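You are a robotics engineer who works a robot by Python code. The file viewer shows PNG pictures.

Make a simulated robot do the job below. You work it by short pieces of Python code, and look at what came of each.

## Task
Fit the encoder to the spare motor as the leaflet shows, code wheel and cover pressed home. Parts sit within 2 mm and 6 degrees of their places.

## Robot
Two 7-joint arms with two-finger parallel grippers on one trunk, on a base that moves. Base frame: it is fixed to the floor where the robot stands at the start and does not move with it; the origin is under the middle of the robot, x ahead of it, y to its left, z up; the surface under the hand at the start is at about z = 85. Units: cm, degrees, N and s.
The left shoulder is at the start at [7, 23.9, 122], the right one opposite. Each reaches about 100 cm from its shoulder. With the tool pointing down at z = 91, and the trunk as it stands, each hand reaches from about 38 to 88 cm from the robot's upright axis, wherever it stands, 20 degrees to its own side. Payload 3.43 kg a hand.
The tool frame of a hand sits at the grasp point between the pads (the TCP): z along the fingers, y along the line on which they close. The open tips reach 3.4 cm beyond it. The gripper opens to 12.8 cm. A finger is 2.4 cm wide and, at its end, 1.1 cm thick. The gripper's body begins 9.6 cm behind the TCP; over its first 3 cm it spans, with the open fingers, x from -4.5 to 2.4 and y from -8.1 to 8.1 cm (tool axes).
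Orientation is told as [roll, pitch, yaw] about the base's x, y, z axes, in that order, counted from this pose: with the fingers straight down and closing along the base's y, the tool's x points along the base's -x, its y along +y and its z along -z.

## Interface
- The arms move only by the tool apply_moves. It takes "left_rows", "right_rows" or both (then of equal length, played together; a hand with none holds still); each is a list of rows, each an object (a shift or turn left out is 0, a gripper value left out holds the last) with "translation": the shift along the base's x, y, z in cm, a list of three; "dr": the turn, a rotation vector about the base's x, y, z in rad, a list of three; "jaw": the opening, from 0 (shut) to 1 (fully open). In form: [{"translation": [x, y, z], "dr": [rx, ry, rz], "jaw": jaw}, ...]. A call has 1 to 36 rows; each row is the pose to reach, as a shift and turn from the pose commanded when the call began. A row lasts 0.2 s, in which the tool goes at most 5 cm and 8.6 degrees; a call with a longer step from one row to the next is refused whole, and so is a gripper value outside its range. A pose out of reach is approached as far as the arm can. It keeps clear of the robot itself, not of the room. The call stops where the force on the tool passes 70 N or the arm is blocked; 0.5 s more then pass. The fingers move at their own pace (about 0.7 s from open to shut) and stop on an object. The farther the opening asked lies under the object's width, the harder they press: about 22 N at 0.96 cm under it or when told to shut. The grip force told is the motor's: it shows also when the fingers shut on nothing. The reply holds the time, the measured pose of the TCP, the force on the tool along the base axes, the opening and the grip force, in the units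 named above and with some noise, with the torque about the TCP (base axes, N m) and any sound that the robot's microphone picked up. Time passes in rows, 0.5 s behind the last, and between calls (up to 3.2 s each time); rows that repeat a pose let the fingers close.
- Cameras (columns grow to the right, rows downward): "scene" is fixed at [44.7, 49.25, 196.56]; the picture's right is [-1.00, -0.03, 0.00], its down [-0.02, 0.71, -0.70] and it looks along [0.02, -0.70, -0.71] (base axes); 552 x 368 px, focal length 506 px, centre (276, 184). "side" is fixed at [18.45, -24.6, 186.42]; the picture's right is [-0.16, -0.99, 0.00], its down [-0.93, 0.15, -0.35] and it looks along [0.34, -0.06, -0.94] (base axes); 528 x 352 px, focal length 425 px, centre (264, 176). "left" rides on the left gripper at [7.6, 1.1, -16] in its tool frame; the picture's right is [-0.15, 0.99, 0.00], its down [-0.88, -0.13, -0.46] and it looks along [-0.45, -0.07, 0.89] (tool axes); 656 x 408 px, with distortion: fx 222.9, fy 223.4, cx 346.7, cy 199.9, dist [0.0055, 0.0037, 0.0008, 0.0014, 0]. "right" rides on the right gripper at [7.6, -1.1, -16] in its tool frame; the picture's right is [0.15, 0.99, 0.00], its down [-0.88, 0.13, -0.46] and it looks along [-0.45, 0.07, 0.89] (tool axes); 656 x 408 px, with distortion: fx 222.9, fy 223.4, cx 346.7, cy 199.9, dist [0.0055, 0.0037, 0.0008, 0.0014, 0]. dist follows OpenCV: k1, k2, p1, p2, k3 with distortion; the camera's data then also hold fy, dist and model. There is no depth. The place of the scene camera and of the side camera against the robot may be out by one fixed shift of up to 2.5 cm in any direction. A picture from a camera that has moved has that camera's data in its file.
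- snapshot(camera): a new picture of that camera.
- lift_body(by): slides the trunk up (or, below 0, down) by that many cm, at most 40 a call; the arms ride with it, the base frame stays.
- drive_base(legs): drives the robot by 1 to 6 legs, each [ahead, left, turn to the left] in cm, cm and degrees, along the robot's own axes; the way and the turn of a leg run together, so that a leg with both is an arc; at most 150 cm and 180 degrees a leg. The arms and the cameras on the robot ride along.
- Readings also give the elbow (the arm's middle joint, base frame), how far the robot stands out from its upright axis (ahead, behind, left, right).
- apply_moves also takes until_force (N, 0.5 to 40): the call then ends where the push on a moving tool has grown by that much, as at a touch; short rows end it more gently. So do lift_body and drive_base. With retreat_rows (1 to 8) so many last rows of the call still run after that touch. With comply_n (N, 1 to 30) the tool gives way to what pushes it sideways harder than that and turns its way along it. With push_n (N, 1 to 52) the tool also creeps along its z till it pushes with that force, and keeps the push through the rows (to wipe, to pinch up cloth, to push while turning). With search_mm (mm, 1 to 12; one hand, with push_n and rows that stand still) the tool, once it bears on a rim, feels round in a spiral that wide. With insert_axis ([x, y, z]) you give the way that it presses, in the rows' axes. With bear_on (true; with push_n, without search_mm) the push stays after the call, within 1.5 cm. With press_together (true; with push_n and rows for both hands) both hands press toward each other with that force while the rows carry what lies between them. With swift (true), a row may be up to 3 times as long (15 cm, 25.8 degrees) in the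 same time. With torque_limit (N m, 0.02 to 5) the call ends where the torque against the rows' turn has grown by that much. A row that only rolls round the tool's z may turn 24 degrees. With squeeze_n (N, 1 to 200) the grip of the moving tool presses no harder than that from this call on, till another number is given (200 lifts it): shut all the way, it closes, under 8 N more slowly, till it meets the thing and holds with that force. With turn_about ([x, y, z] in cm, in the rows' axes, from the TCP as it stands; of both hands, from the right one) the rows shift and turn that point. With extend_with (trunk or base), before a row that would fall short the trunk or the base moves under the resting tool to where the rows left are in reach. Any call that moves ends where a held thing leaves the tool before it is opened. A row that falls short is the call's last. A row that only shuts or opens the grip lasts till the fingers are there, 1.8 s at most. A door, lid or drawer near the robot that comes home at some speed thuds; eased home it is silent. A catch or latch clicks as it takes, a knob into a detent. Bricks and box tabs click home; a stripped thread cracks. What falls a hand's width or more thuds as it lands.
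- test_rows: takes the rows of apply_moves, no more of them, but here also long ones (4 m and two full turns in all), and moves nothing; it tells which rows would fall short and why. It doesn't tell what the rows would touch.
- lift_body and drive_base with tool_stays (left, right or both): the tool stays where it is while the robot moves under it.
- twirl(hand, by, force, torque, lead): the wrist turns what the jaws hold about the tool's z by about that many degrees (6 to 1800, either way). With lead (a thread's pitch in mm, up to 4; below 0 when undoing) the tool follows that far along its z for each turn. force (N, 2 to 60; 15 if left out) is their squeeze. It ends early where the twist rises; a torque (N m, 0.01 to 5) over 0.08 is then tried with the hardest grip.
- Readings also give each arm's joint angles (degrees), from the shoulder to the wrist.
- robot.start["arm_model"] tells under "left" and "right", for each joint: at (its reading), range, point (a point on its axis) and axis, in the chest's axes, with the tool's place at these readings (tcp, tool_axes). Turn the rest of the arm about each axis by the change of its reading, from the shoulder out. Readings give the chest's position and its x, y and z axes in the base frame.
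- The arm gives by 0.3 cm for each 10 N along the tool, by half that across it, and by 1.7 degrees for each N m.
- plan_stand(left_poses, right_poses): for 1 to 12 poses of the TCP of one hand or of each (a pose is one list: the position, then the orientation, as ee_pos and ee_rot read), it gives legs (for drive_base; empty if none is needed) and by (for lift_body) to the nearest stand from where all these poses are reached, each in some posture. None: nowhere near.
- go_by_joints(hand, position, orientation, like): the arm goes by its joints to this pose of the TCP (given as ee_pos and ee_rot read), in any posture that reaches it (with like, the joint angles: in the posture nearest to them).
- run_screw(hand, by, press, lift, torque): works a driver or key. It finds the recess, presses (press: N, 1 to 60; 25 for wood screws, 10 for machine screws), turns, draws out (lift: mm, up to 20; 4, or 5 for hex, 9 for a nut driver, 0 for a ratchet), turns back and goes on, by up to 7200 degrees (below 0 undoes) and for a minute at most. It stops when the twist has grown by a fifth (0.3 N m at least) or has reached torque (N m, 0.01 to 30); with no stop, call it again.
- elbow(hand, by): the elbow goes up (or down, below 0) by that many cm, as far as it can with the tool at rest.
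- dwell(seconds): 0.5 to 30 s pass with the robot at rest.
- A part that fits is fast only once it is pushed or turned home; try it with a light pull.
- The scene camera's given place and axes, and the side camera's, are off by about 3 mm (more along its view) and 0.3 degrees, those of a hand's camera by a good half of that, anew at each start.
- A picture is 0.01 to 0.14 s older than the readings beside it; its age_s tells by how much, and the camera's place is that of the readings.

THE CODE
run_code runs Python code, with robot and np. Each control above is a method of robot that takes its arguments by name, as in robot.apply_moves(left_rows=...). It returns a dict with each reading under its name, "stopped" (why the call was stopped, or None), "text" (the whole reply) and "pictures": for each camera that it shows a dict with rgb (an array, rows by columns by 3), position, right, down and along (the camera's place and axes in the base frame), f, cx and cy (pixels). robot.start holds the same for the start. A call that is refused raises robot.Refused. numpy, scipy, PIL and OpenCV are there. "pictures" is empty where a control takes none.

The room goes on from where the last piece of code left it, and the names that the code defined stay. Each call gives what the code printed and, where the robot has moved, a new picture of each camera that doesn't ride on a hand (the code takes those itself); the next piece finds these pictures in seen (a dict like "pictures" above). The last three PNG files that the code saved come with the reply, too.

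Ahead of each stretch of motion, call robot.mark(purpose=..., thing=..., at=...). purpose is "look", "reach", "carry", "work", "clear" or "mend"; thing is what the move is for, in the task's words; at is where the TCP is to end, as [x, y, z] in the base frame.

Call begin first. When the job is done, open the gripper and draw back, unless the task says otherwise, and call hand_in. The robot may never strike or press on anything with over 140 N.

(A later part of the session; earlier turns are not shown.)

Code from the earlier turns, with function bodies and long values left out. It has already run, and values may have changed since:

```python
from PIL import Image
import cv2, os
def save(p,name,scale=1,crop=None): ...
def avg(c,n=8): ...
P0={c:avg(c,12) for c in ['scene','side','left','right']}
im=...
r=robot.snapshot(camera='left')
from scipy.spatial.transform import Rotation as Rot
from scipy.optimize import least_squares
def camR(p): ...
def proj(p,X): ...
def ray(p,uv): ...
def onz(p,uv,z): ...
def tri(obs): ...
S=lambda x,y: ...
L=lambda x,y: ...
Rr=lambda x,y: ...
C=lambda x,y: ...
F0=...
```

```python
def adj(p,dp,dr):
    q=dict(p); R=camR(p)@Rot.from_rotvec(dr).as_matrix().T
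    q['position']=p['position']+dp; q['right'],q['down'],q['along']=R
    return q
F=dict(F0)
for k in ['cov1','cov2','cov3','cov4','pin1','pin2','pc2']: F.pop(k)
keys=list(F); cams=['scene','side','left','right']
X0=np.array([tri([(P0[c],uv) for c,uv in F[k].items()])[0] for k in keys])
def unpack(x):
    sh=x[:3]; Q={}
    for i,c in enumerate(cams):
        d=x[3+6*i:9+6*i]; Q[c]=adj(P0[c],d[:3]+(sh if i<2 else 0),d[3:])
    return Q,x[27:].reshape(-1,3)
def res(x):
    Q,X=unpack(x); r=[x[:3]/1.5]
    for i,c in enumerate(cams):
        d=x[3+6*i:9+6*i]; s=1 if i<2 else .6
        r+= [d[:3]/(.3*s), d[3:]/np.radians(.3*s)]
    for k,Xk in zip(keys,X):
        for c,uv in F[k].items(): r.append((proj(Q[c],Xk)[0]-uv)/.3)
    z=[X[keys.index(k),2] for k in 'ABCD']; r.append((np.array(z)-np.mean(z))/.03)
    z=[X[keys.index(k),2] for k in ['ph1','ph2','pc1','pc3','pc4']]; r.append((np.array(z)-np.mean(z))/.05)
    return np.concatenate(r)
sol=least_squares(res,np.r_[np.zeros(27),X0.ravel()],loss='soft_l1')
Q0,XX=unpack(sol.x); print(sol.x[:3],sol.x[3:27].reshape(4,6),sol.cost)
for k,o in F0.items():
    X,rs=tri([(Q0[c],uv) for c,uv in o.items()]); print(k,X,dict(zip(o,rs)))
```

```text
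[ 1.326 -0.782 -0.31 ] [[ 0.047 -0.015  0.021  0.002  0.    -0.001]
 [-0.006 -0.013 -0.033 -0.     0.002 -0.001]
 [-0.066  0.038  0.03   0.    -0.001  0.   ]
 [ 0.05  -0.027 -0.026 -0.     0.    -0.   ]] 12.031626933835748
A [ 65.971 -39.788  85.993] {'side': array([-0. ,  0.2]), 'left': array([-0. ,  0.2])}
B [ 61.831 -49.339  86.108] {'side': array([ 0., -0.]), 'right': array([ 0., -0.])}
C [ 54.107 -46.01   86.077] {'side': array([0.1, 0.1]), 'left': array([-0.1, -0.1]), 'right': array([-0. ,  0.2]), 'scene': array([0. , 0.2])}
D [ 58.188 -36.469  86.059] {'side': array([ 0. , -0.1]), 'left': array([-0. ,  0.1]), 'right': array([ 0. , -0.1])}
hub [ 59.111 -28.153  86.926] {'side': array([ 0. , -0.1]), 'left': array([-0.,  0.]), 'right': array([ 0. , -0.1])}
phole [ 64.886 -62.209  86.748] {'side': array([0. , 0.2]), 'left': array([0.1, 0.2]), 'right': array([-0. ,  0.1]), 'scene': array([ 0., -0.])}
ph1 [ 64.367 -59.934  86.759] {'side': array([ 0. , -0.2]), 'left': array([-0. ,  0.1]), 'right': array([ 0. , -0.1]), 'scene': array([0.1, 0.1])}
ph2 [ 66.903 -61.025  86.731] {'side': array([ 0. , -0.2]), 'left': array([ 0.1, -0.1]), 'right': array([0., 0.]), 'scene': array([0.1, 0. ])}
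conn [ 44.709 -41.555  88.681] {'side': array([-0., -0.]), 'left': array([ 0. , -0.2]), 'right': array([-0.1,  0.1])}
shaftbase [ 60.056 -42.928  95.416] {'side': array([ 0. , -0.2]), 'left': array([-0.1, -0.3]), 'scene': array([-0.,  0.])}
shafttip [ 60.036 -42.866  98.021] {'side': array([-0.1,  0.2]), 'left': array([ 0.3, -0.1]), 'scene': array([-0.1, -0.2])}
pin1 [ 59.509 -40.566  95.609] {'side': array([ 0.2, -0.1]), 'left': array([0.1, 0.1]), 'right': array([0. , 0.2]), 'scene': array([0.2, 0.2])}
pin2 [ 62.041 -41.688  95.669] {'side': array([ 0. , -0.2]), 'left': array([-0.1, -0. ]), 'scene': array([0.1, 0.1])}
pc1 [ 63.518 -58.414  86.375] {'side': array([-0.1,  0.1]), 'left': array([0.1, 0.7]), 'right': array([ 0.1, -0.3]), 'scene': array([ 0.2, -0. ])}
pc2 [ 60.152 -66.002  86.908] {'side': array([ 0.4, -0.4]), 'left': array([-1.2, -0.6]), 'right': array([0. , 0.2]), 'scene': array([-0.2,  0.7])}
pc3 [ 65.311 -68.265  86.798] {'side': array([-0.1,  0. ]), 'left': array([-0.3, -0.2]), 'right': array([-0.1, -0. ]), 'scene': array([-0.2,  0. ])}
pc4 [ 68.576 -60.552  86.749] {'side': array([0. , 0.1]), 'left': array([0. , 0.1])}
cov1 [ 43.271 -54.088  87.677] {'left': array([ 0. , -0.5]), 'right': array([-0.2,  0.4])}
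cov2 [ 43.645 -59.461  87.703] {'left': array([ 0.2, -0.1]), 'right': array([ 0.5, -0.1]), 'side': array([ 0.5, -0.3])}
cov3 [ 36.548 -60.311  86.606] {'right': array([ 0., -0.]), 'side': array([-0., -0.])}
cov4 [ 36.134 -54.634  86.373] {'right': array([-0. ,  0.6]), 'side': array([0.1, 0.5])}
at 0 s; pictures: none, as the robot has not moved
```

```python
S2=lambda x,y:np.array([260+x/7,y/7])
for n,a,b in [('br',S2(1135,838),C(1043,620)),('tr',S2(1485,38),C(692,65)),('bl',S2(65,620),C(537,1272))]:
    print(n,tri([(Q0['side'],a),(Q0['scene'],b)]))
# sensor, cover
print('sensor top',[onz(Q0['right'],Rr(*q),88.68) for q in [(962,448),(1015,428),(1032,468),(978,489)]])
print('sensor top',[onz(Q0['side'],S(*q),88.68) for q in [(635,845),(680,802),(708,832),(665,877)]])
print('cover top',[onz(Q0['right'],Rr(*q),87.7) for q in [(398,75),(600,85),(594,343),(408,333)]])
# noise of readings
ps=[robot.snapshot(camera='right')['pictures']['right'] for i in range(10)]
print(np.std([p['position'] for p in ps],0),np.std([p['along'] for p in ps],0)*57.3, ps[0]['position'])
print(robot.snapshot(camera='right').keys())
R0=np.diag([-1.,1,-1])
def toolR(rpy): return Rot.from_euler('xyz',rpy,degrees=True).as_matrix()@R0
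def testpose(pos,yaw):
    p0=np.array(robot.start['right_ee_pos'])
    r=robot.test_rows(right_rows=[{'translation':list(np.array(pos)-p0),'dr':[0,0,np.radians(yaw)]}]); print(pos,yaw,r['text'])
testpose([64.4,-63.3,89.7],-23)
testpose([60,-43,100],-23)
testpose([59,-45,101],-113)
testpose([44.5,-41.7,90],38)
```

```text
br (array([ 64.886, -75.245,  85.804]), [array([-0.1,  0.3]), array([-0.2, -0.1])])
tr (array([ 78.733, -81.458, 111.613]), [array([ 0.2, -0.4]), array([0.2, 0.2])])
bl (array([ 81.479, -37.096,  84.812]), [array([-0. ,  0.1]), array([-0.1, -0.1])])
sensor top [array([ 44.491, -42.661,  88.68 ]), array([ 43.633, -41.205,  88.68 ]), array([ 44.813, -40.432,  88.68 ]), array([ 45.726, -41.925,  88.68 ])]
sensor top [array([ 44.694, -40.462,  88.68 ]), array([ 45.775, -42.049,  88.68 ]), array([ 44.733, -42.681,  88.68 ]), array([ 43.591, -41.142,  88.68 ])]
cover top [array([ 36.367, -60.058,  87.7  ]), array([ 35.81 , -54.493,  87.7  ]), array([ 43.176, -54.047,  87.7  ]), array([ 43.681, -59.57 ,  87.7  ])]
[0. 0. 0.] [0. 0. 0.] [ 28.68 -49.49 133.25]
dict_keys(['stopped', 'text', 'taken', 'pictures'])
[64.4, -63.3, 89.7] -23 right hand would fall short: row 1 (row 1: joint 1, 7 at its end (1 is at the shoulder); short by 0.4 cm and 0.0 degrees; another posture of the arm reaches the last pose; with extend_with the robot looks for a place from which the rows are in reach)
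[60, -43, 100] -23 every row is in reach
[59, -45, 101] -113 every row is in reach
[44.5, -41.7, 90] 38 every row is in reach
at 0 s; pictures: scene, side
```

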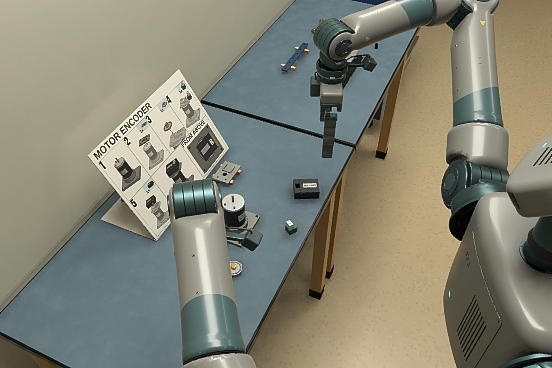

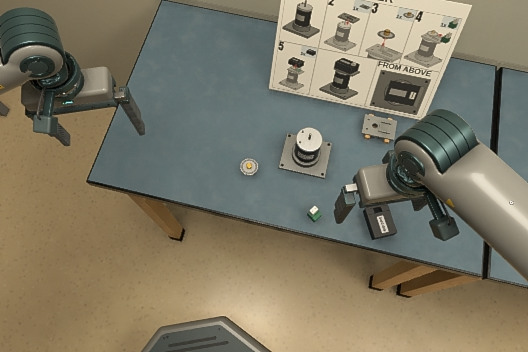

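```python
AM=robot.start['arm_model']; CH=np.array(robot.start['chest position']); CA=np.array(robot.start['chest axes'])
def fk(hand,q,ch=None):
    m=AM[hand]; R=np.eye(3); t=np.zeros(3); pts=[]
    for a,pt,ax,qq in zip(m['at'],m['point'],m['axis'],q):
        pt=np.array(pt); ax=np.array(ax)/np.linalg.norm(ax)
        pts.append(R@pt+t)
        Ri=Rot.from_rotvec(ax*np.radians(qq-a)).as_matrix(); ti=pt-Ri@pt
        t=R@ti+t; R=R@Ri
    p=R@np.array(m['tcp'])+t; T=R@np.array(m['tool_axes']).T
    ch=CH if ch is None else ch
    return CA.T@p+ch, CA.T@T, np.array(pts)@CA+ch
print(fk('right',robot.start['right_joint angles']))
def ik(hand,pos,yaw,q0,w=0.002,ch=None):
    Rt=toolR([0,0,yaw]); rg=np.array(AM[hand]['range'])
    def f(q):
        p,T,_=fk(hand,q,ch); return np.r_[p-pos,Rot.from_matrix(T@Rt.T).as_rotvec()*30,w*(q-q0)]
    s=least_squares(f,np.clip(q0,rg[:,0]+.1,rg[:,1]-.1),bounds=(rg[:,0],rg[:,1]))
    return s.x,np.linalg.norm(s.fun[:6]),fk(hand,s.x,ch)[2][3]
rng=np.random.default_rng(0); rg=np.array(AM['right']['range'])
for name,pos,yaw in [('plate',[64.4,-63.3,89.7],-23),('motor',[59.6,-44,99],-23)]:
    out=[]
    for i in range(40):
        q,e,el=ik('right',np.array(pos),yaw,rng.uniform(rg[:,0],rg[:,1]))
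        if e<.05: out.append(np.r_[q,el])
    out=np.array(out); print(name); print(out[np.argsort(out[:,1])].round(0))
```

```text
(array([ 35.644, -48.056, 117.37 ]), array([[-1.   ,  0.   , -0.   ],
       [ 0.   ,  1.   , -0.002],
       [ 0.   , -0.002, -1.   ]]), array([[  6.94 , -16.32 , 121.94 ],
       [  6.94 , -23.93 , 121.936],
       [  5.303, -35.167, 127.97 ],
       [  4.678, -61.474, 142.701],
       [ 15.591, -58.804, 143.27 ],
       [ 35.649, -48.01 , 140.971],
       [ 35.65 , -48.019, 135.471]]))
plate
[[  84.    9.   94.   58.  -86.  -84.  -44.   48.  -34.  117.]
 [  75.    9.   77.   58.  111.   95.  138.   47.  -34.  112.]
 [  75.    9.   77.   58.  111.   95.  138.   47.  -34.  112.]
 [  90.   10.  106.   58.  -99.  -76.  -44.   49.  -34.  121.]
 [  93.   11.  113.   58.   75.   72.  137.   48.  -35.  123.]
 [  93.   11.  113.   58.   74.   72.  137.   48.  -35.  123.]
 [ 102.   17.  133.   58.   52.   60.  143.   47.  -38.  128.]
 [ 104.   18.  137.   58. -134.  -58.  -35.   46.  -39.  129.]
 [ 104.   19.  139.   58.   43.   57.  147.   46.  -40.  129.]
 [ 106.   21.  144.   58. -144.  -55.  -30.   45.  -41.  130.]
 [ 107.   22.  147.   58.   32.   54.  152.   45.  -42.  131.]
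 [ 107.   22.  147.   58.   32.   54.  152.   45.  -42.  131.]
 [ 107.   22.  147.   58.   32.   54.  152.   45.  -42.  131.]
 [  51.   33.   11.   58.   12. -115.   -5.   37.  -48.  102.]
 [  51.   34.    9.   58.   14. -115.   -4.   36.  -48.  102.]
 [  50.   37.    4.   58.   21. -114.   -0.   35.  -50.  103.]
 [  53.   48.  -23.   58. -132.  105. -167.   32.  -55.  106.]
 [  53.   49.  -24.   58.   50. -105.   13.   32.  -55.  107.]
 [  54.   50.  -28.   58.   53. -103.   14.   32.  -56.  108.]
 [  54.   50.  -29.   58. -127.  103. -165.   32.  -56.  108.]
 [  58.   53.  -40.   58.   62.  -99.   17.   31.  -57.  110.]
 [  68.   58.  -63.   58. -104.   91. -160.   31.  -59.  114.]
 [  74.   59.  -76.   58.   83.  -86.   21.   31.  -59.  116.]
 [  87.   59. -101.   58.  -84.   78. -159.   32.  -59.  120.]
 [  85.   59.  -97.   58.   94.  -79.   21.   31.  -59.  119.]]
motor
[[  95.  -20.   96.   96.   86.   85.  127.   48.  -12.  125.]
 [  96.  -20.   98.   96.   85.   84.  127.   48.  -12.  126.]
 [  97.  -20.   99.   96.   84.   83.  128.   48.  -12.  127.]
 [  97.  -20.   99.   96.   84.   82.  128.   48.  -12.  127.]
 [  82.  -19.   77.   96.   97.  101.  128.   48.  -13.  117.]
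 [  79.  -19.   73.   96.  -80. -105.  -52.   48.  -13.  115.]
 [  77.  -18.   70.   96.  101.  107.  129.   48.  -14.  113.]
 [  70.  -15.   60.   96.  108.  115.  131.   47.  -16.  109.]
 [  70.  -15.   60.   96.  -72. -115.  -49.   47.  -16.  109.]
 [ 127.   -0.  147.   96. -140.  -43.  -30.   43.  -26.  145.]
 [ 127.   -0.  147.   96.   40.   43.  150.   43.  -26.  145.]
 [ 127.   51. -147.   96.  -68.   63. -128.   31.  -56.  137.]
 [ 127.   51. -147.   96.  -68.   63. -128.   31.  -56.  137.]
 [ 126.   52. -145.   96.  111.  -64.   52.   31.  -56.  136.]
 [  57.   53.  -38.   96.   72. -115.   53.   31.  -57.  109.]
 [  57.   53.  -38.   96.   72. -115.   53.   31.  -57.  109.]
 [  57.   53.  -38.   96.   72. -115.   53.   31.  -57.  109.]
 [  57.   53.  -38.   96.   72. -115.   53.   31.  -57.  109.]
 [  57.   53.  -38.   96.   72. -115.   53.   31.  -57.  109.]
 [  57.   53.  -38.   96.   72. -115.   53.   31.  -57.  109.]
 [  57.   53.  -38.   96. -108.  115. -127.   31.  -57.  109.]
 [ 114.   58. -124.   96.  -79.   76. -124.   30.  -59.  130.]
 [  72.   60.  -63.   96.  -98.  102. -123.   30.  -60.  116.]
 [ 108.   60. -115.   96.   98.  -80.   56.   30.  -60.  128.]
 [ 106.   60. -113.   96.   97.  -81.   57.   30.  -60.  127.]
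 [ 103.   61. -107.   96.  -84.   83. -123.   30.  -60.  126.]
 [  88.   62.  -86.   96.  -91.   92. -123.   30.  -60.  121.]
 [  92.   62.  -91.   96.   91.  -90.   57.   30.  -60.  123.]
 [ -46.  142.   12.   96.  -50.   48. -139.   34.  -50.  144.]
 [ -45.  145.    8.   96.  136.  -45.   37.   34.  -48.  145.]
 [ -45.  147.    6.   96.  139.  -44.   35.   35.  -47.  145.]
 [ -45.  147.    6.   96.  139.  -44.   35.   35.  -47.  145.]]
at 0 s; pictures: none, as the robot has not moved
```

```python
qn=np.array([95,59,-110,70,-84,78,-150.])
for name,pos,yaw in [('hover',[63,-62.7,97],-23),('plate',[64.4,-63.3,89.7],-23),('motor',[59.6,-44,99],-23),('wheel',[59.1,-28.2,89.5],-23),('wheel',[59.1,-28.2,89.5],-60),('sens',[44.5,-41.7,90],35),('sens2',[59,-45,101],-113),('cov',[40,-57,90],5)]:
    q,e,el=ik('right',np.array(pos),yaw,qn); print(name,q.round(0),round(e,3),el.round(0))
q0=np.array(robot.start['right_joint angles'])
q1,e,el=ik('right',np.array([63,-62.7,97]),-23,qn)
uu=np.array([np.cos(np.radians(-23.3)),np.sin(np.radians(-23.3)),0]); vv=np.array([uu[1],-uu[0],0])
for s in np.linspace(0,1,11):
    p,T,pts=fk('right',q0+(q1-q0)*s); print(p.round(1),Rot.from_matrix(T@R0.T).as_euler('xyz',degrees=True).round(0),'u',round(p@uu,1),pts[3].round(0))
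```

```text
hover [  99.   62. -108.   65.  -82.   83. -155.] 0.0 [ 29. -60. 125.]
plate [  91.   59. -108.   58.  -80.   75. -159.] 0.0 [ 32. -59. 121.]
motor [ 103.   61. -108.   96.  -84.   83. -123.] 0.001 [ 30. -60. 126.]
wheel [  93.   47. -109.  103.  -92.   74. -101.] 0.001 [ 38. -53. 123.]
wheel [  93.   47. -108.  103.  -92.   74.  -64.] 0.001 [ 38. -53. 123.]
sens [  96.   75. -112.  124.  -98.   76. -165.] 0.001 [ 21. -65. 122.]
sens2 [ 107.   62. -110.   97.  -83.   84.  -34.] 0.002 [ 29. -60. 128.]
cov [  95.   92. -109.  115.  -96.   78. -162.] 0.001 [  9. -67. 121.]
[ 35.6 -48.1 117.4] [-0.  0. -0.] u 51.7 [  5. -61. 143.]
[ 37.1 -52.1 115.4] [ 6. -2. -7.] u 54.7 [  3. -64. 138.]
[ 38.7 -55.4 112.3] [ 11.  -3. -14.] u 57.5 [  3. -65. 133.]
[ 40.7 -57.8 108.6] [ 16.  -2. -18.] u 60.3 [  4. -66. 129.]
[ 43.2 -59.2 104.6] [ 19.  -0. -21.] u 63.1 [  7. -67. 125.]
[ 46.1 -59.7 100.7] [ 20.   2. -23.] u 66.0 [ 10. -67. 122.]
[ 49.3 -59.7  97.5] [ 20.   3. -23.] u 68.9 [ 14. -66. 120.]
[ 52.7 -59.6  95.1] [ 17.   4. -23.] u 72.0 [ 18. -65. 120.]
[ 56.2 -59.8  94. ] [ 13.   4. -23.] u 75.3 [ 22. -64. 120.]
[ 59.7 -60.8  94.5] [  7.   3. -23.] u 78.9 [ 26. -62. 122.]
[ 63.  -62.7  97. ] [ -0.  -0. -23.] u 82.7 [ 29. -60. 125.]
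at 0 s; pictures: none, as the robot has not moved
```

```python
hov=np.array([64.0,-63.1,98.0])
q1,e,el=ik('right',hov,-23.2,qn); print(q1,e)
robot.mark(purpose='reach',thing='encoder base plate',at=[64.4,-63.3,89.7])
r=robot.go_by_joints(hand='right',position=list(hov),orientation=[0,0,-23.2],like=list(q1))
print(r['text'])
P1=avg('right',16); print({k:v for k,v in P1.items() if k!='rgb'})
save(P1,'r.png',2)
```

```text
[  99.416   60.627 -107.974   61.607  -81.26    83.658 -157.027] 0.0002539185093562375
clock: 5.3
left_ee_pos: [58.99, -1.5, 116.66]
left_ee_rot: [0.1, 0.1, 0.0]
left_ft_force: [0.6, -0.7, -0.8]
left_ft_torque: [0.0, 0.02, -0.01]
left_finger_gap: 12.8
left_grip_force: 0.0
left_joint angles: [103.1, 12.4, -80.5, 87.5, -77.6, 102.5, -102.5]
left_elbow: [48.35, 29.97, 132.72]
right_ee_pos: [64.08, -63.18, 98.01]
right_ee_rot: [0.1, 0.2, -23.1]
right_ft_force: [-0.4, 0.8, -0.7]
right_ft_torque: [0.01, 0.03, 0.04]
right_finger_gap: 12.83
right_grip_force: 0.1
right_joint angles: [96.6, 61.9, -102.3, 63.4, -84.3, 85.5, -155.9]
right_elbow: [29.91, -60.12, 124.28]
trunk travel left (down, up): [-70.0, 24.0]
robot x, y, heading: [0.05, 0.23, -0.2]
stands out: [68.8, 29.9, 36.8, 71.1]
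chest position: [0.6, -0.22, 122.28]
chest axes: [[1.0, 0.0, -0.0044], [0.0, 1.0, 0.0021], [0.0044, -0.0021, 1.0]]
{'position': array([ 56.71, -61.3 , 113.93]), 'right': array([0.255, 0.967, 0.002]), 'down': array([ 0.861, -0.228,  0.454]), 'along': array([ 0.439, -0.114, -0.891]), 'f': 222.9, 'cx': 346.7, 'cy': 199.9, 'fy': 223.4, 'dist': array([0.005, 0.004, 0.001, 0.001, 0.   ]), 'model': 'radial', 'age_s': 0.017, 'sd': np.float64(4.703747034298372)}
at 5 s; pictures: scene, side, r.png
```

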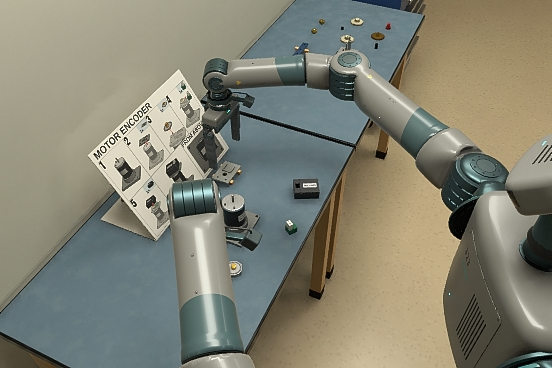

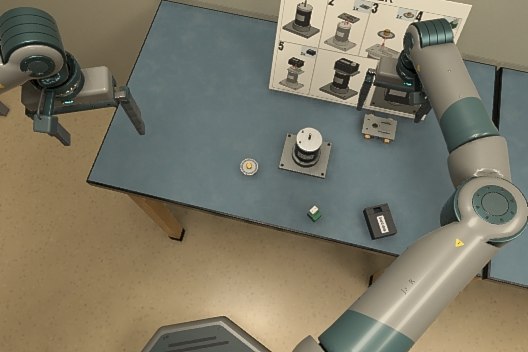

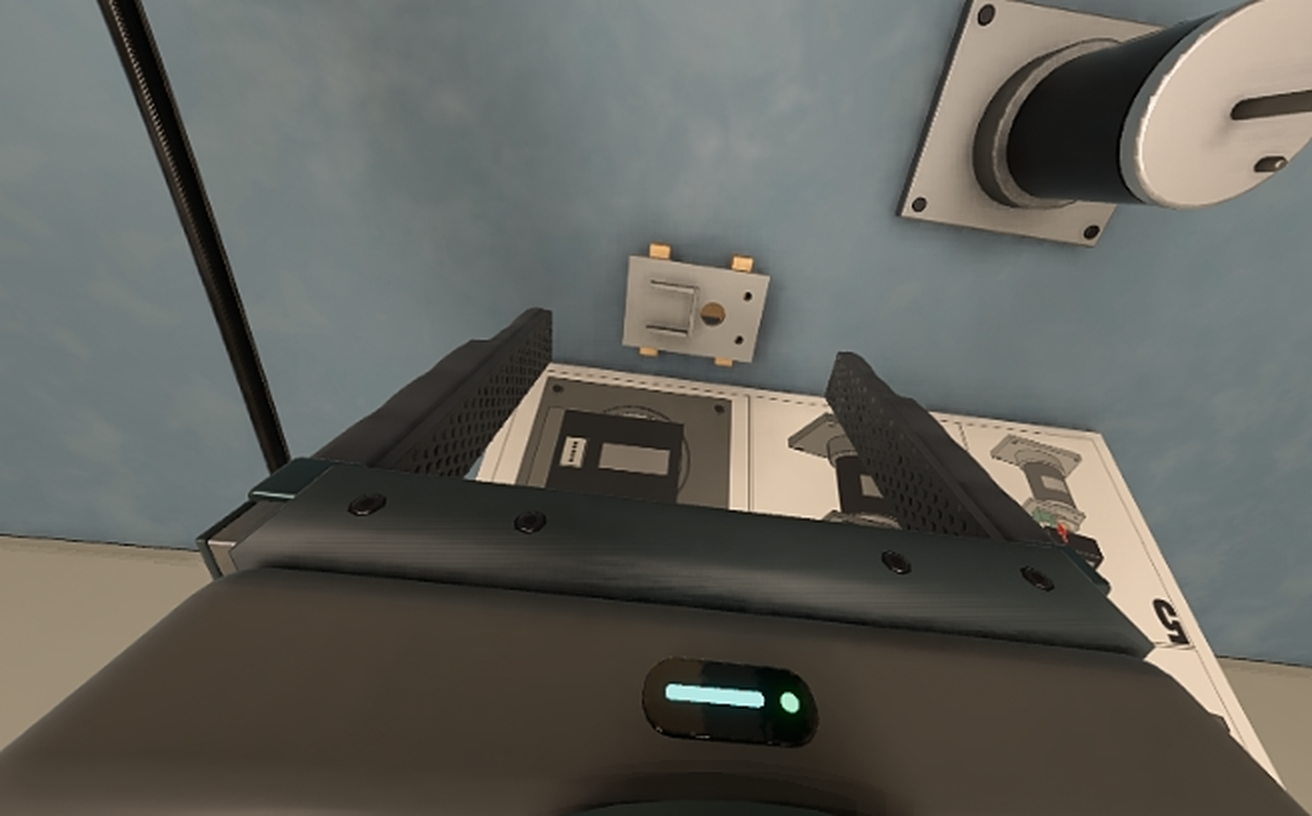

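```python
save(P1,'a.png',14,(300,112,400,192))
save(P1,'b.png',7,(440,0,656,135))
save(P1,'c.png',8,(235,175,420,270))
print(r.keys())
```

```text
dict_keys(['stopped', 'text', 'clock', 'left_ee_pos', 'left_ee_rot', 'left_ft_force', 'left_ft_torque', 'left_finger_gap', 'left_grip_force', 'left_joint angles', 'left_elbow', 'right_ee_pos', 'right_ee_rot', 'right_ft_force', 'right_ft_torque', 'right_finger_gap', 'right_grip_force', 'right_joint angles', 'right_elbow', 'trunk travel left (down, up)', 'robot x, y, heading', 'stands out', 'chest position', 'chest axes', 'pictures'])
at 5 s; pictures: a.png, b.png, c.png
```

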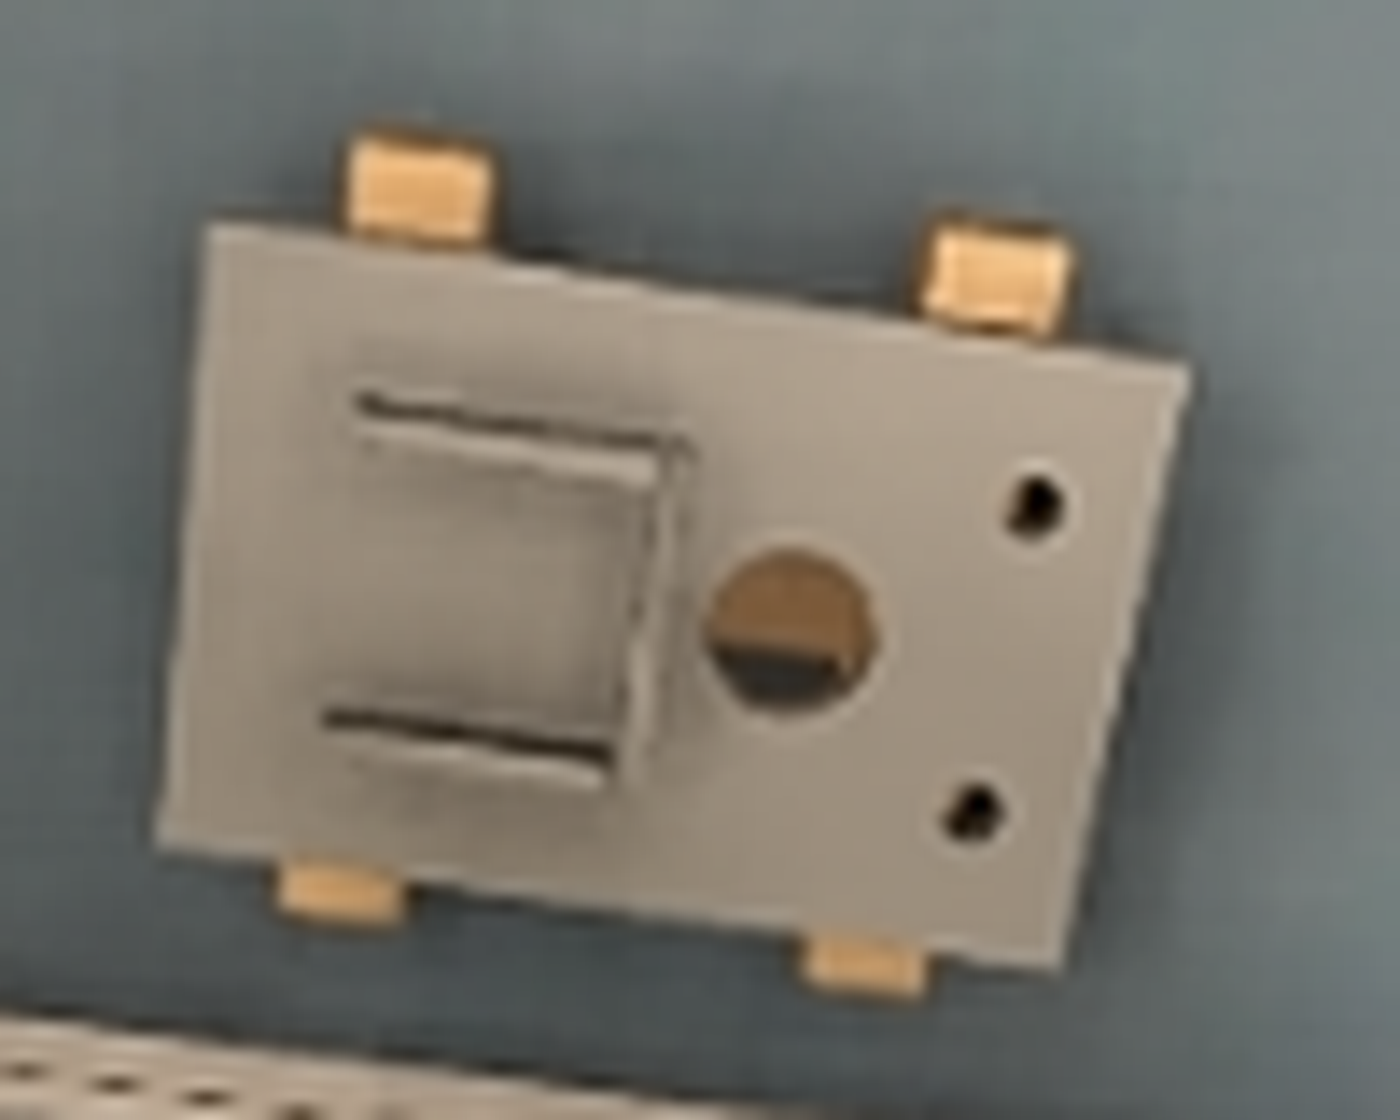

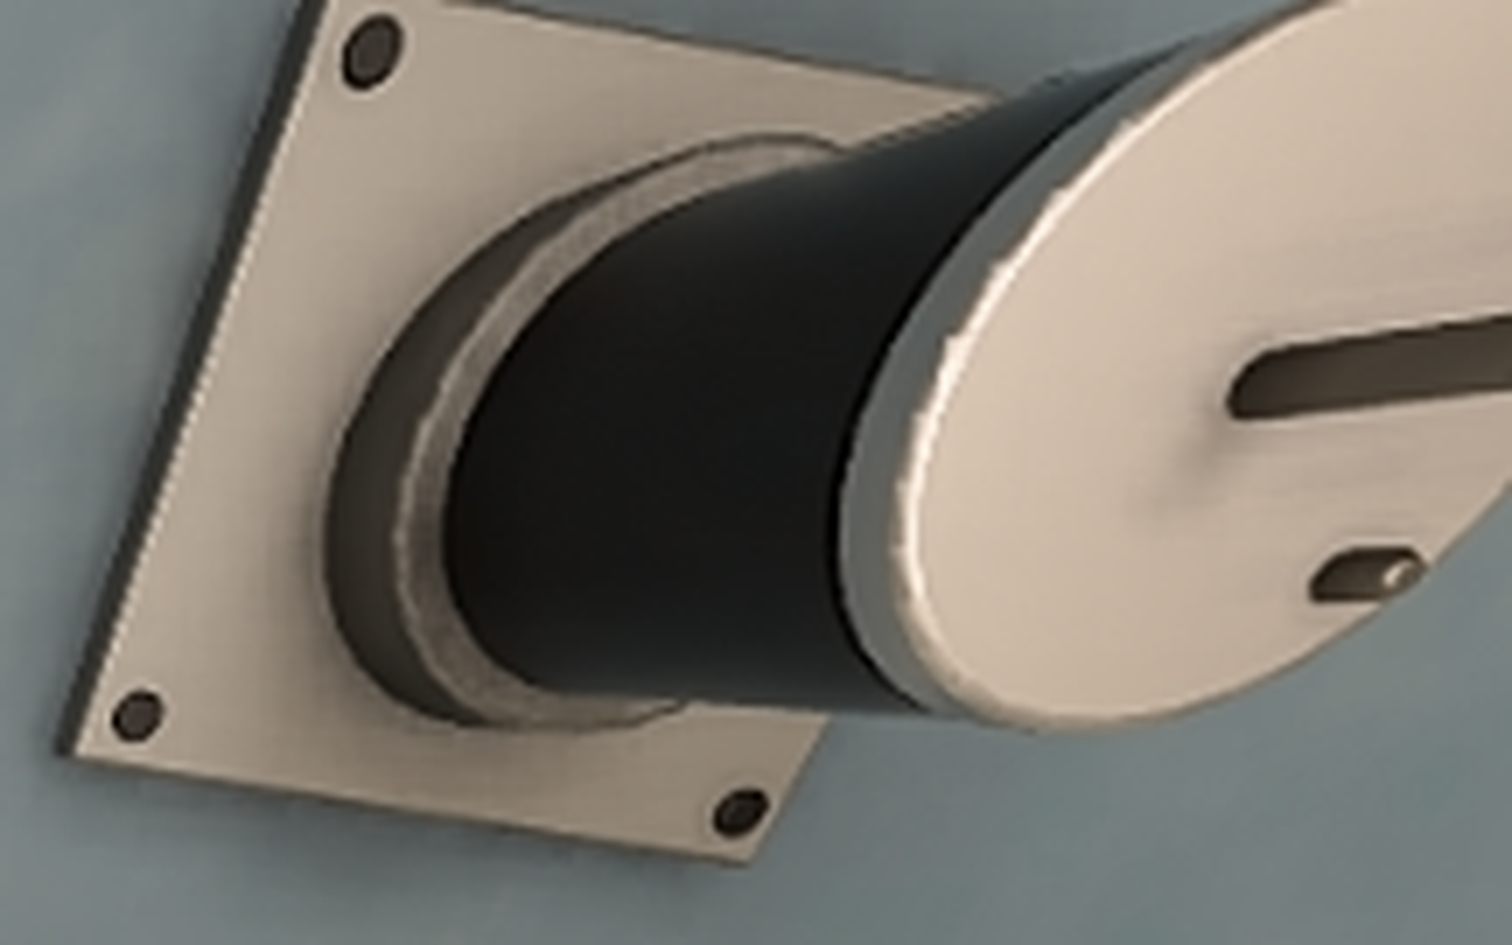

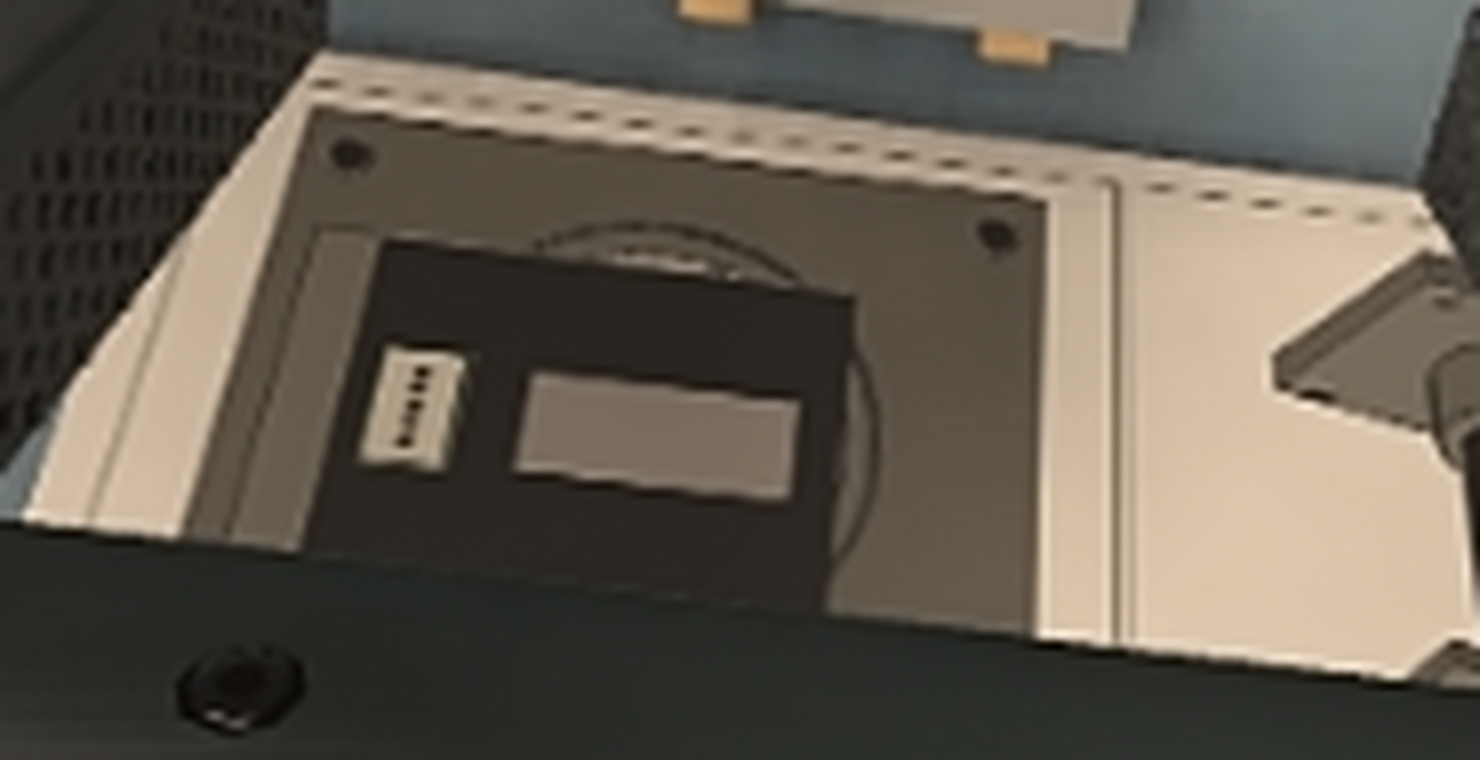

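```python
from scipy import ndimage as ndi
def gray(p): return np.asarray(p['rgb'],float).mean(2)
def blob(p,uv,rad,dark=True,ch=None):
    g=gray(p) if ch is None else ch
    uv=np.array(uv,float)
    for it in range(5):
        x0,y0=int(uv[0]-rad-3),int(uv[1]-rad-3); n=int(2*rad+7)
        yy,xx=np.mgrid[y0:y0+n,x0:x0+n]; sub=g[np.clip(yy,0,g.shape[0]-1),np.clip(xx,0,g.shape[1]-1)]
        d=np.hypot(xx+.5-uv[0],yy+.5-uv[1]); bg=np.median(sub[(d>rad)&(d<rad+1.5)])
        w=(bg-sub if dark else sub-bg); w=np.clip(w-0.15*w[d<rad].max(),0,None)*np.clip(rad+.5-d,0,1)
        uv=np.array([(w*(xx+.5)).sum(),(w*(yy+.5)).sum()])/w.sum()
    return uv
def warp(p,o,ex,ey,w,h,s=60):
    # picture of the plane through o, spanned by ex (right), ey (down); w,h in cm; s px per cm
    a=(np.arange(int(w*s))+.5)/s-w/2; b=(np.arange(int(h*s))+.5)/s-h/2
    A,B=np.meshgrid(a,b); X=np.array(o)+A[...,None]*np.array(ex)+B[...,None]*np.array(ey)
    uv=proj(p,X.reshape(-1,3))-.5
    return cv2.remap(np.asarray(p['rgb'],np.float32),uv[:,0].reshape(A.shape).astype(np.float32),uv[:,1].reshape(A.shape).astype(np.float32),cv2.INTER_CUBIC).clip(0,255).astype(np.uint8)
def grid(im,s=60,step=1):
    im=im.copy(); h,w=im.shape[:2]
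    for i in np.arange(-20,21)*step:
        for j in np.arange(-20,21)*step:
            x,y=int(round(w/2+i*s)),int(round(h/2+j*s))
            if 0<=x<w and 0<=y<h: cv2.drawMarker(im,(x,y),(255,0,0) if (i==0 or j==0) else (0,255,255),cv2.MARKER_CROSS,5 if (i or j) else 13,1)
    return im
A1=lambda x,y:np.array([300+x/14,112+y/14]); B1=lambda x,y:np.array([440+x/7,y/7])
V={'scene':P0['scene'],'side':P0['side'],'left':P0['left'],'right':P0['right'],'r1':P1}
F['C']['r1']=blob(P1,B1(372,52),6.5);F['B']['r1']=blob(P1,B1(137,715),5);F['A']['r1']=blob(P1,B1(740,812),5)
F['ph1']['r1']=A1(1034,509);F['ph2']['r1']=A1(972,813);F['phole']['r1']=A1(790,632)
F['pc1']=dict(r1=A1(1192,370),right=Rr(432,857),side=S(1055,223))
F['pc2']=dict(r1=A1(207,222),right=Rr(213,757),side=S(1310,279))
F['pc3']['r1']=A1(157,847);F['pc4']['r1']=A1(1060,973)
F['shaftbase']['r1']=B1(1262,384)
F['pin2tip']=dict(r1=B1(1404,574),left=L(765,1016))
def BA(V,F,flat=(),extra=None,sig=.3,pn=.03,rn=.05):
    keys=list(F); views=list(V); hv=[v for v in views if v not in('scene','side','left')]
    X0=np.array([tri([(V[c],uv) for c,uv in F[k].items()])[0] for k in keys])
    def unpack(x):
        Q={}; sh=x[:3]
        Q['scene']=adj(V['scene'],x[3:6]+sh,x[6:9]);Q['side']=adj(V['side'],x[9:12]+sh,x[12:15]);Q['left']=adj(V['left'],x[15:18],x[18:21])
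        for i,v in enumerate(hv):
            Rc=camR(V[v]); d=x[27+6*i:33+6*i]
            Q[v]=adj(V[v],Rc.T@x[21:24]+d[:3],Rc.T@x[24:27]+d[3:])
        return Q,x[27+6*len(hv):].reshape(-1,3)
    sg=np.r_[[1.5]*3,([.3]*3+[np.radians(.3)]*3)*2,([.18]*3+[np.radians(.18)]*3)*2,([pn]*3+[np.radians(rn)]*3)*len(hv)]
    def res(x):
        Q,X=unpack(x); r=[x[:len(sg)]/sg]
        for v in views:
            ii=[i for i,k in enumerate(keys) if v in F[k]]
            if ii: r.append(((proj(Q[v],X[ii])-np.array([F[keys[i]][v] for i in ii]))/sig).ravel())
        for g in flat:
            z=X[[keys.index(k) for k in g],2]; r.append((z-z.mean())/.02)
        if extra: r.append(extra(Q,dict(zip(keys,X)),x))
        return np.concatenate(r)
    s=least_squares(res,np.r_[np.zeros(len(sg)),X0.ravel()],loss='soft_l1')
    Q,X=unpack(s.x); cov=np.linalg.pinv(s.jac.T@s.jac); sd=np.sqrt(np.diag(cov))
    print('cost',s.cost,'shift',s.x[:3],'handcam',s.x[21:24],np.degrees(s.x[24:27]),'+-',sd[21:24],np.degrees(sd[24:27]))
    for i,k in enumerate(keys):
        print(k,X[i],sd[len(sg)+3*i:len(sg)+3*i+3].round(2),{c:tuple((proj(Q[c],X[i])[0]-uv).round(1).tolist()) for c,uv in F[k].items()})
    return Q,dict(zip(keys,X)),s.x
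flat=['ABCD',['ph1','ph2','phole','pc1','pc2','pc3','pc4']]
Q,X,xs=BA(V,F,flat)
pc=np.mean([X[k] for k in ['pc1','pc2','pc3','pc4']],0); print(pc)
zz=np.array([0,0,1.])
ims=[grid(warp(Q['left'],(X['pc1']+X['pc4'])/2,-uu,-zz,8,4,100),100,.5),grid(warp(Q['scene'],(X['pc1']+X['pc4'])/2,-uu,-zz,8,4,100),100,.5)]
Image.fromarray(np.vstack(ims)).save('a.png')
ims=[grid(warp(Q[v],(X['pc1']+X['pc2'])/2,vv,-zz,10,4,100),100,.5) for v in ['right','side','r1']]
Image.fromarray(np.vstack(ims)).save('b.png')
save(P1,'c.png',5,(230,135,470,235))
```

```text
cost 10.557574912193118 shift [ 1.253 -0.832 -0.486] handcam [0.053 0.036 0.076] [ 0.046 -0.032 -0.011] +- [0.131 0.144 0.163] [0.113 0.112 0.116]
A [ 65.754 -39.73   86.215] [0.16 0.15 0.19] {'side': (-0.0, 0.2), 'left': (-0.1, 0.2), 'r1': (0.0, 0.0)}
B [ 61.672 -49.265  86.217] [0.16 0.14 0.19] {'side': (-0.0, 0.0), 'right': (0.0, -0.1), 'r1': (-0.0, 0.0)}
C [ 53.956 -45.971  86.216] [0.15 0.14 0.19] {'side': (0.2, 0.1), 'left': (0.0, -0.0), 'right': (-0.1, 0.1), 'scene': (-0.1, 0.1), 'r1': (0.0, -0.0)}
D [ 58.024 -36.448  86.216] [0.16 0.15 0.19] {'side': (0.0, -0.1), 'left': (-0.0, 0.0), 'right': (0.1, -0.1)}
hub [ 58.956 -28.162  87.062] [0.16 0.15 0.22] {'side': (0.0, -0.1), 'left': (0.0, -0.0), 'right': (0.0, -0.1)}
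phole [ 64.628 -62.049  86.988] [0.16 0.13 0.21] {'side': (0.0, 0.4), 'left': (-0.0, 0.1), 'right': (0.0, -0.0), 'scene': (0.1, -0.0), 'r1': (0.1, 0.1)}
ph1 [ 64.115 -59.767  86.99 ] [0.16 0.13 0.21] {'side': (-0.1, 0.0), 'left': (-0.0, 0.0), 'right': (0.1, -0.1), 'scene': (0.2, 0.1), 'r1': (-0.0, 0.2)}
ph2 [ 66.658 -60.858  86.988] [0.16 0.14 0.21] {'side': (-0.0, -0.1), 'left': (0.0, -0.1), 'right': (0.1, 0.1), 'scene': (0.1, -0.0), 'r1': (-0.0, 0.0)}
conn [ 44.594 -41.515  88.843] [0.15 0.14 0.19] {'side': (-0.0, -0.1), 'left': (0.0, -0.1), 'right': (-0.1, 0.0)}
shaftbase [ 59.84  -42.837  95.581] [0.15 0.15 0.17] {'side': (-0.1, -0.1), 'left': (-0.1, -0.5), 'scene': (0.1, 0.1), 'r1': (0.0, 0.1)}
shafttip [ 59.854 -42.812  98.195] [0.15 0.17 0.19] {'side': (-0.1, 0.1), 'left': (0.0, -0.1), 'scene': (-0.2, -0.4)}
pc1 [ 63.257 -58.224  86.985] [0.16 0.14 0.21] {'r1': (-0.0, -0.2), 'right': (-0.0, 0.5), 'side': (0.0, -0.3)}
pc3 [ 65.091 -68.099  86.991] [0.16 0.14 0.21] {'side': (-0.1, 0.2), 'left': (0.0, -0.2), 'right': (-0.1, -0.1), 'scene': (-0.2, 0.1), 'r1': (-0.0, 0.1)}
pc4 [ 68.369 -60.4    86.991] [0.17 0.14 0.21] {'side': (-0.1, 0.0), 'left': (0.1, 0.3), 'r1': (-0.1, -0.1)}
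pc2 [ 59.991 -65.898  86.987] [0.15 0.14 0.21] {'r1': (0.1, -0.1), 'right': (-0.0, 0.0), 'side': (0.4, -0.3)}
pin2tip [ 61.866 -41.597  96.087] [0.15 0.15 0.17] {'r1': (-0.0, -0.1), 'left': (0.0, 0.3)}
[ 64.177 -63.155  86.988]
at 5 s; pictures: a.png, b.png, c.png
```

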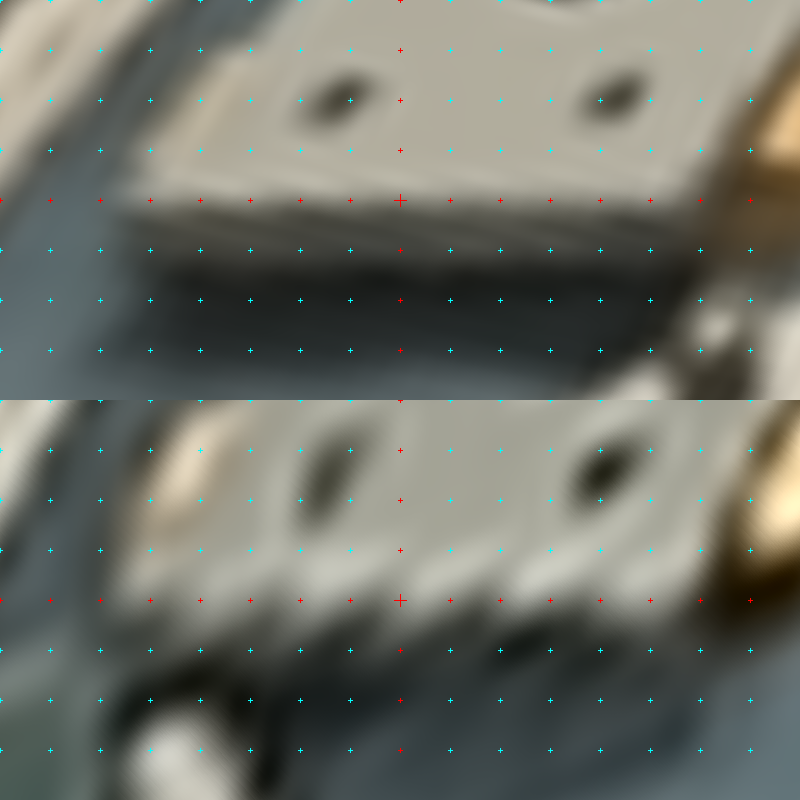

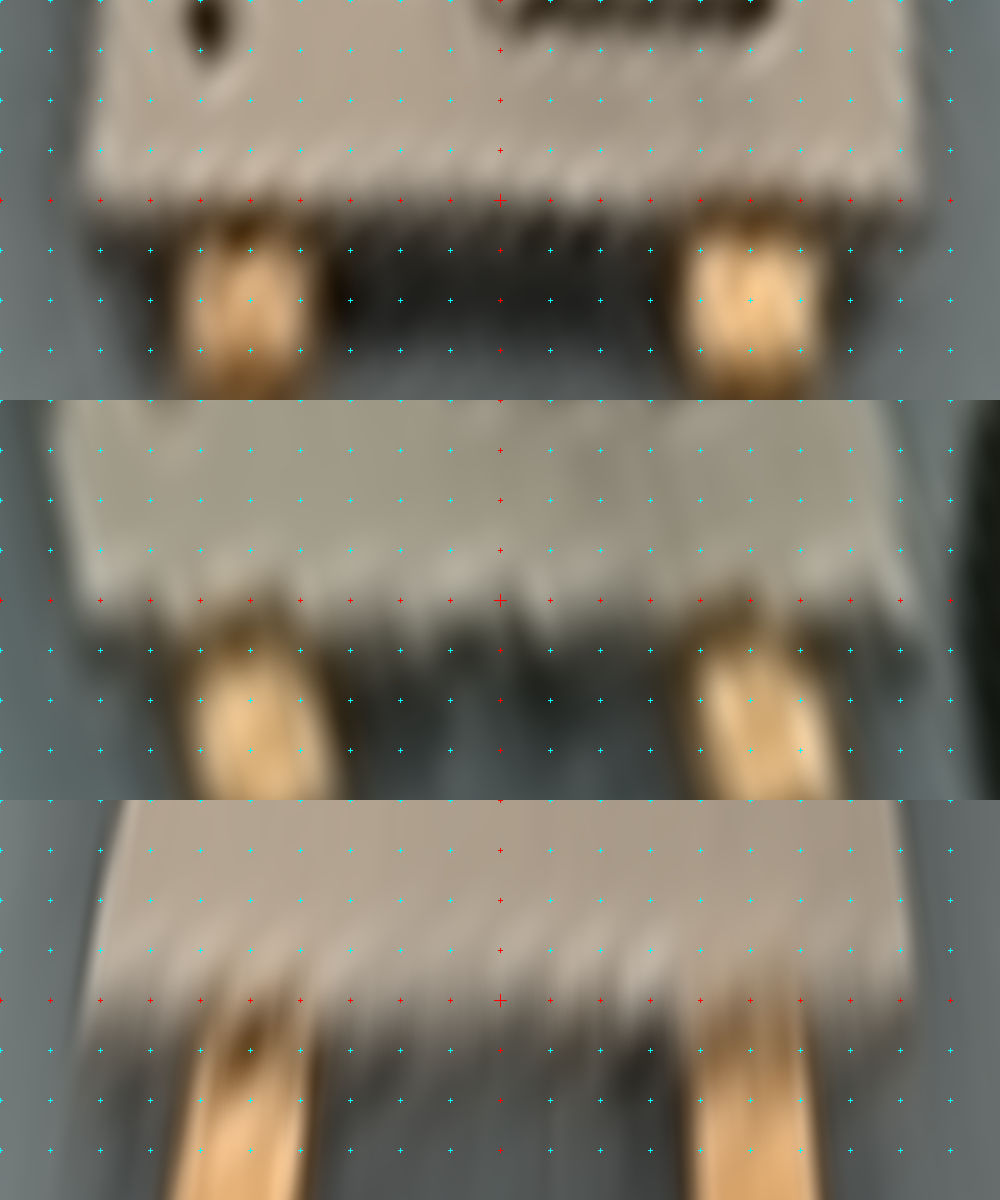

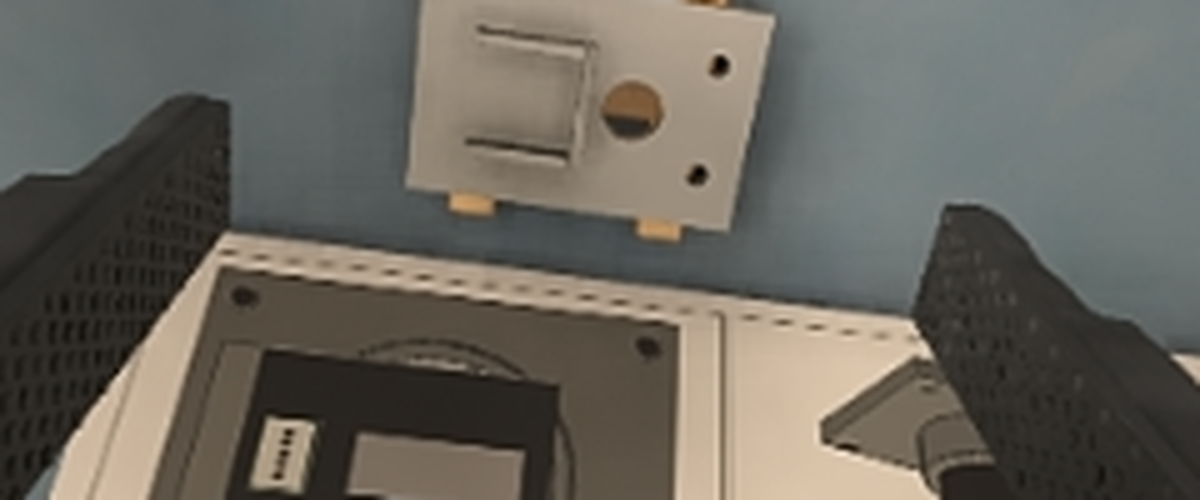

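```python
def pose(r,h='right'): return np.array(r[h+'_ee_pos']),toolR(r[h+'_ee_rot'])
def toolcam(p,r):
    t,T=pose(r); q=dict(p); q['position']=T.T@(p['position']-t)
    for k in ['right','down','along']: q[k]=T.T@p[k]
    return q
r1=r
TC0=toolcam(P0['right'],robot.start); TC1=toolcam(P1,r1)
for t in (TC0,TC1): print(t['position'],t['right'],t['down'],t['along'])
def onplane(p,uv,n,d):
    v=ray(p,uv); n=np.array(n,float); return p['position']+v*(d-n@p['position'])/(n@v)
save(P1,'a.png',16,(250,145,295,195)); save(P1,'b.png',16,(400,165,445,215))
for uv,y in [((275.6,155.2),-6.41),((276.2,181.4),-6.41),((419.2,176.4),6.41),((413,198),6.41)]:
    print(onplane(TC1,uv,[0,1,0],y),onplane(TC1,uv,[0,0,1],3.4))
print(proj(TC1,np.array([[1.2,-6.41,3.4],[-1.2,-6.41,3.4],[1.2,6.41,3.4],[-1.2,6.41,3.4]])))
```

```text
[  7.538  -1.052 -16.119] [ 0.147  0.989 -0.   ] [-0.88   0.131 -0.456] [-0.451  0.067  0.89 ]
[  7.572  -1.135 -15.896] [0.145 0.989 0.   ] [-0.88   0.129 -0.457] [-0.452  0.066  0.89 ]
[ 1.419 -6.41   2.857] [ 1.241 -6.563  3.4  ]
[-1.11  -6.41   3.061] [-1.265 -6.504  3.4  ]
[1.265 6.41  3.051] [1.149 6.549 3.4  ]
[-0.871  6.41   2.911] [-1.09   6.606  3.4  ]
[[277.343 155.899]
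 [277.223 180.89 ]
 [417.895 175.679]
 [410.716 198.741]]
at 5 s; pictures: a.png, b.png
```

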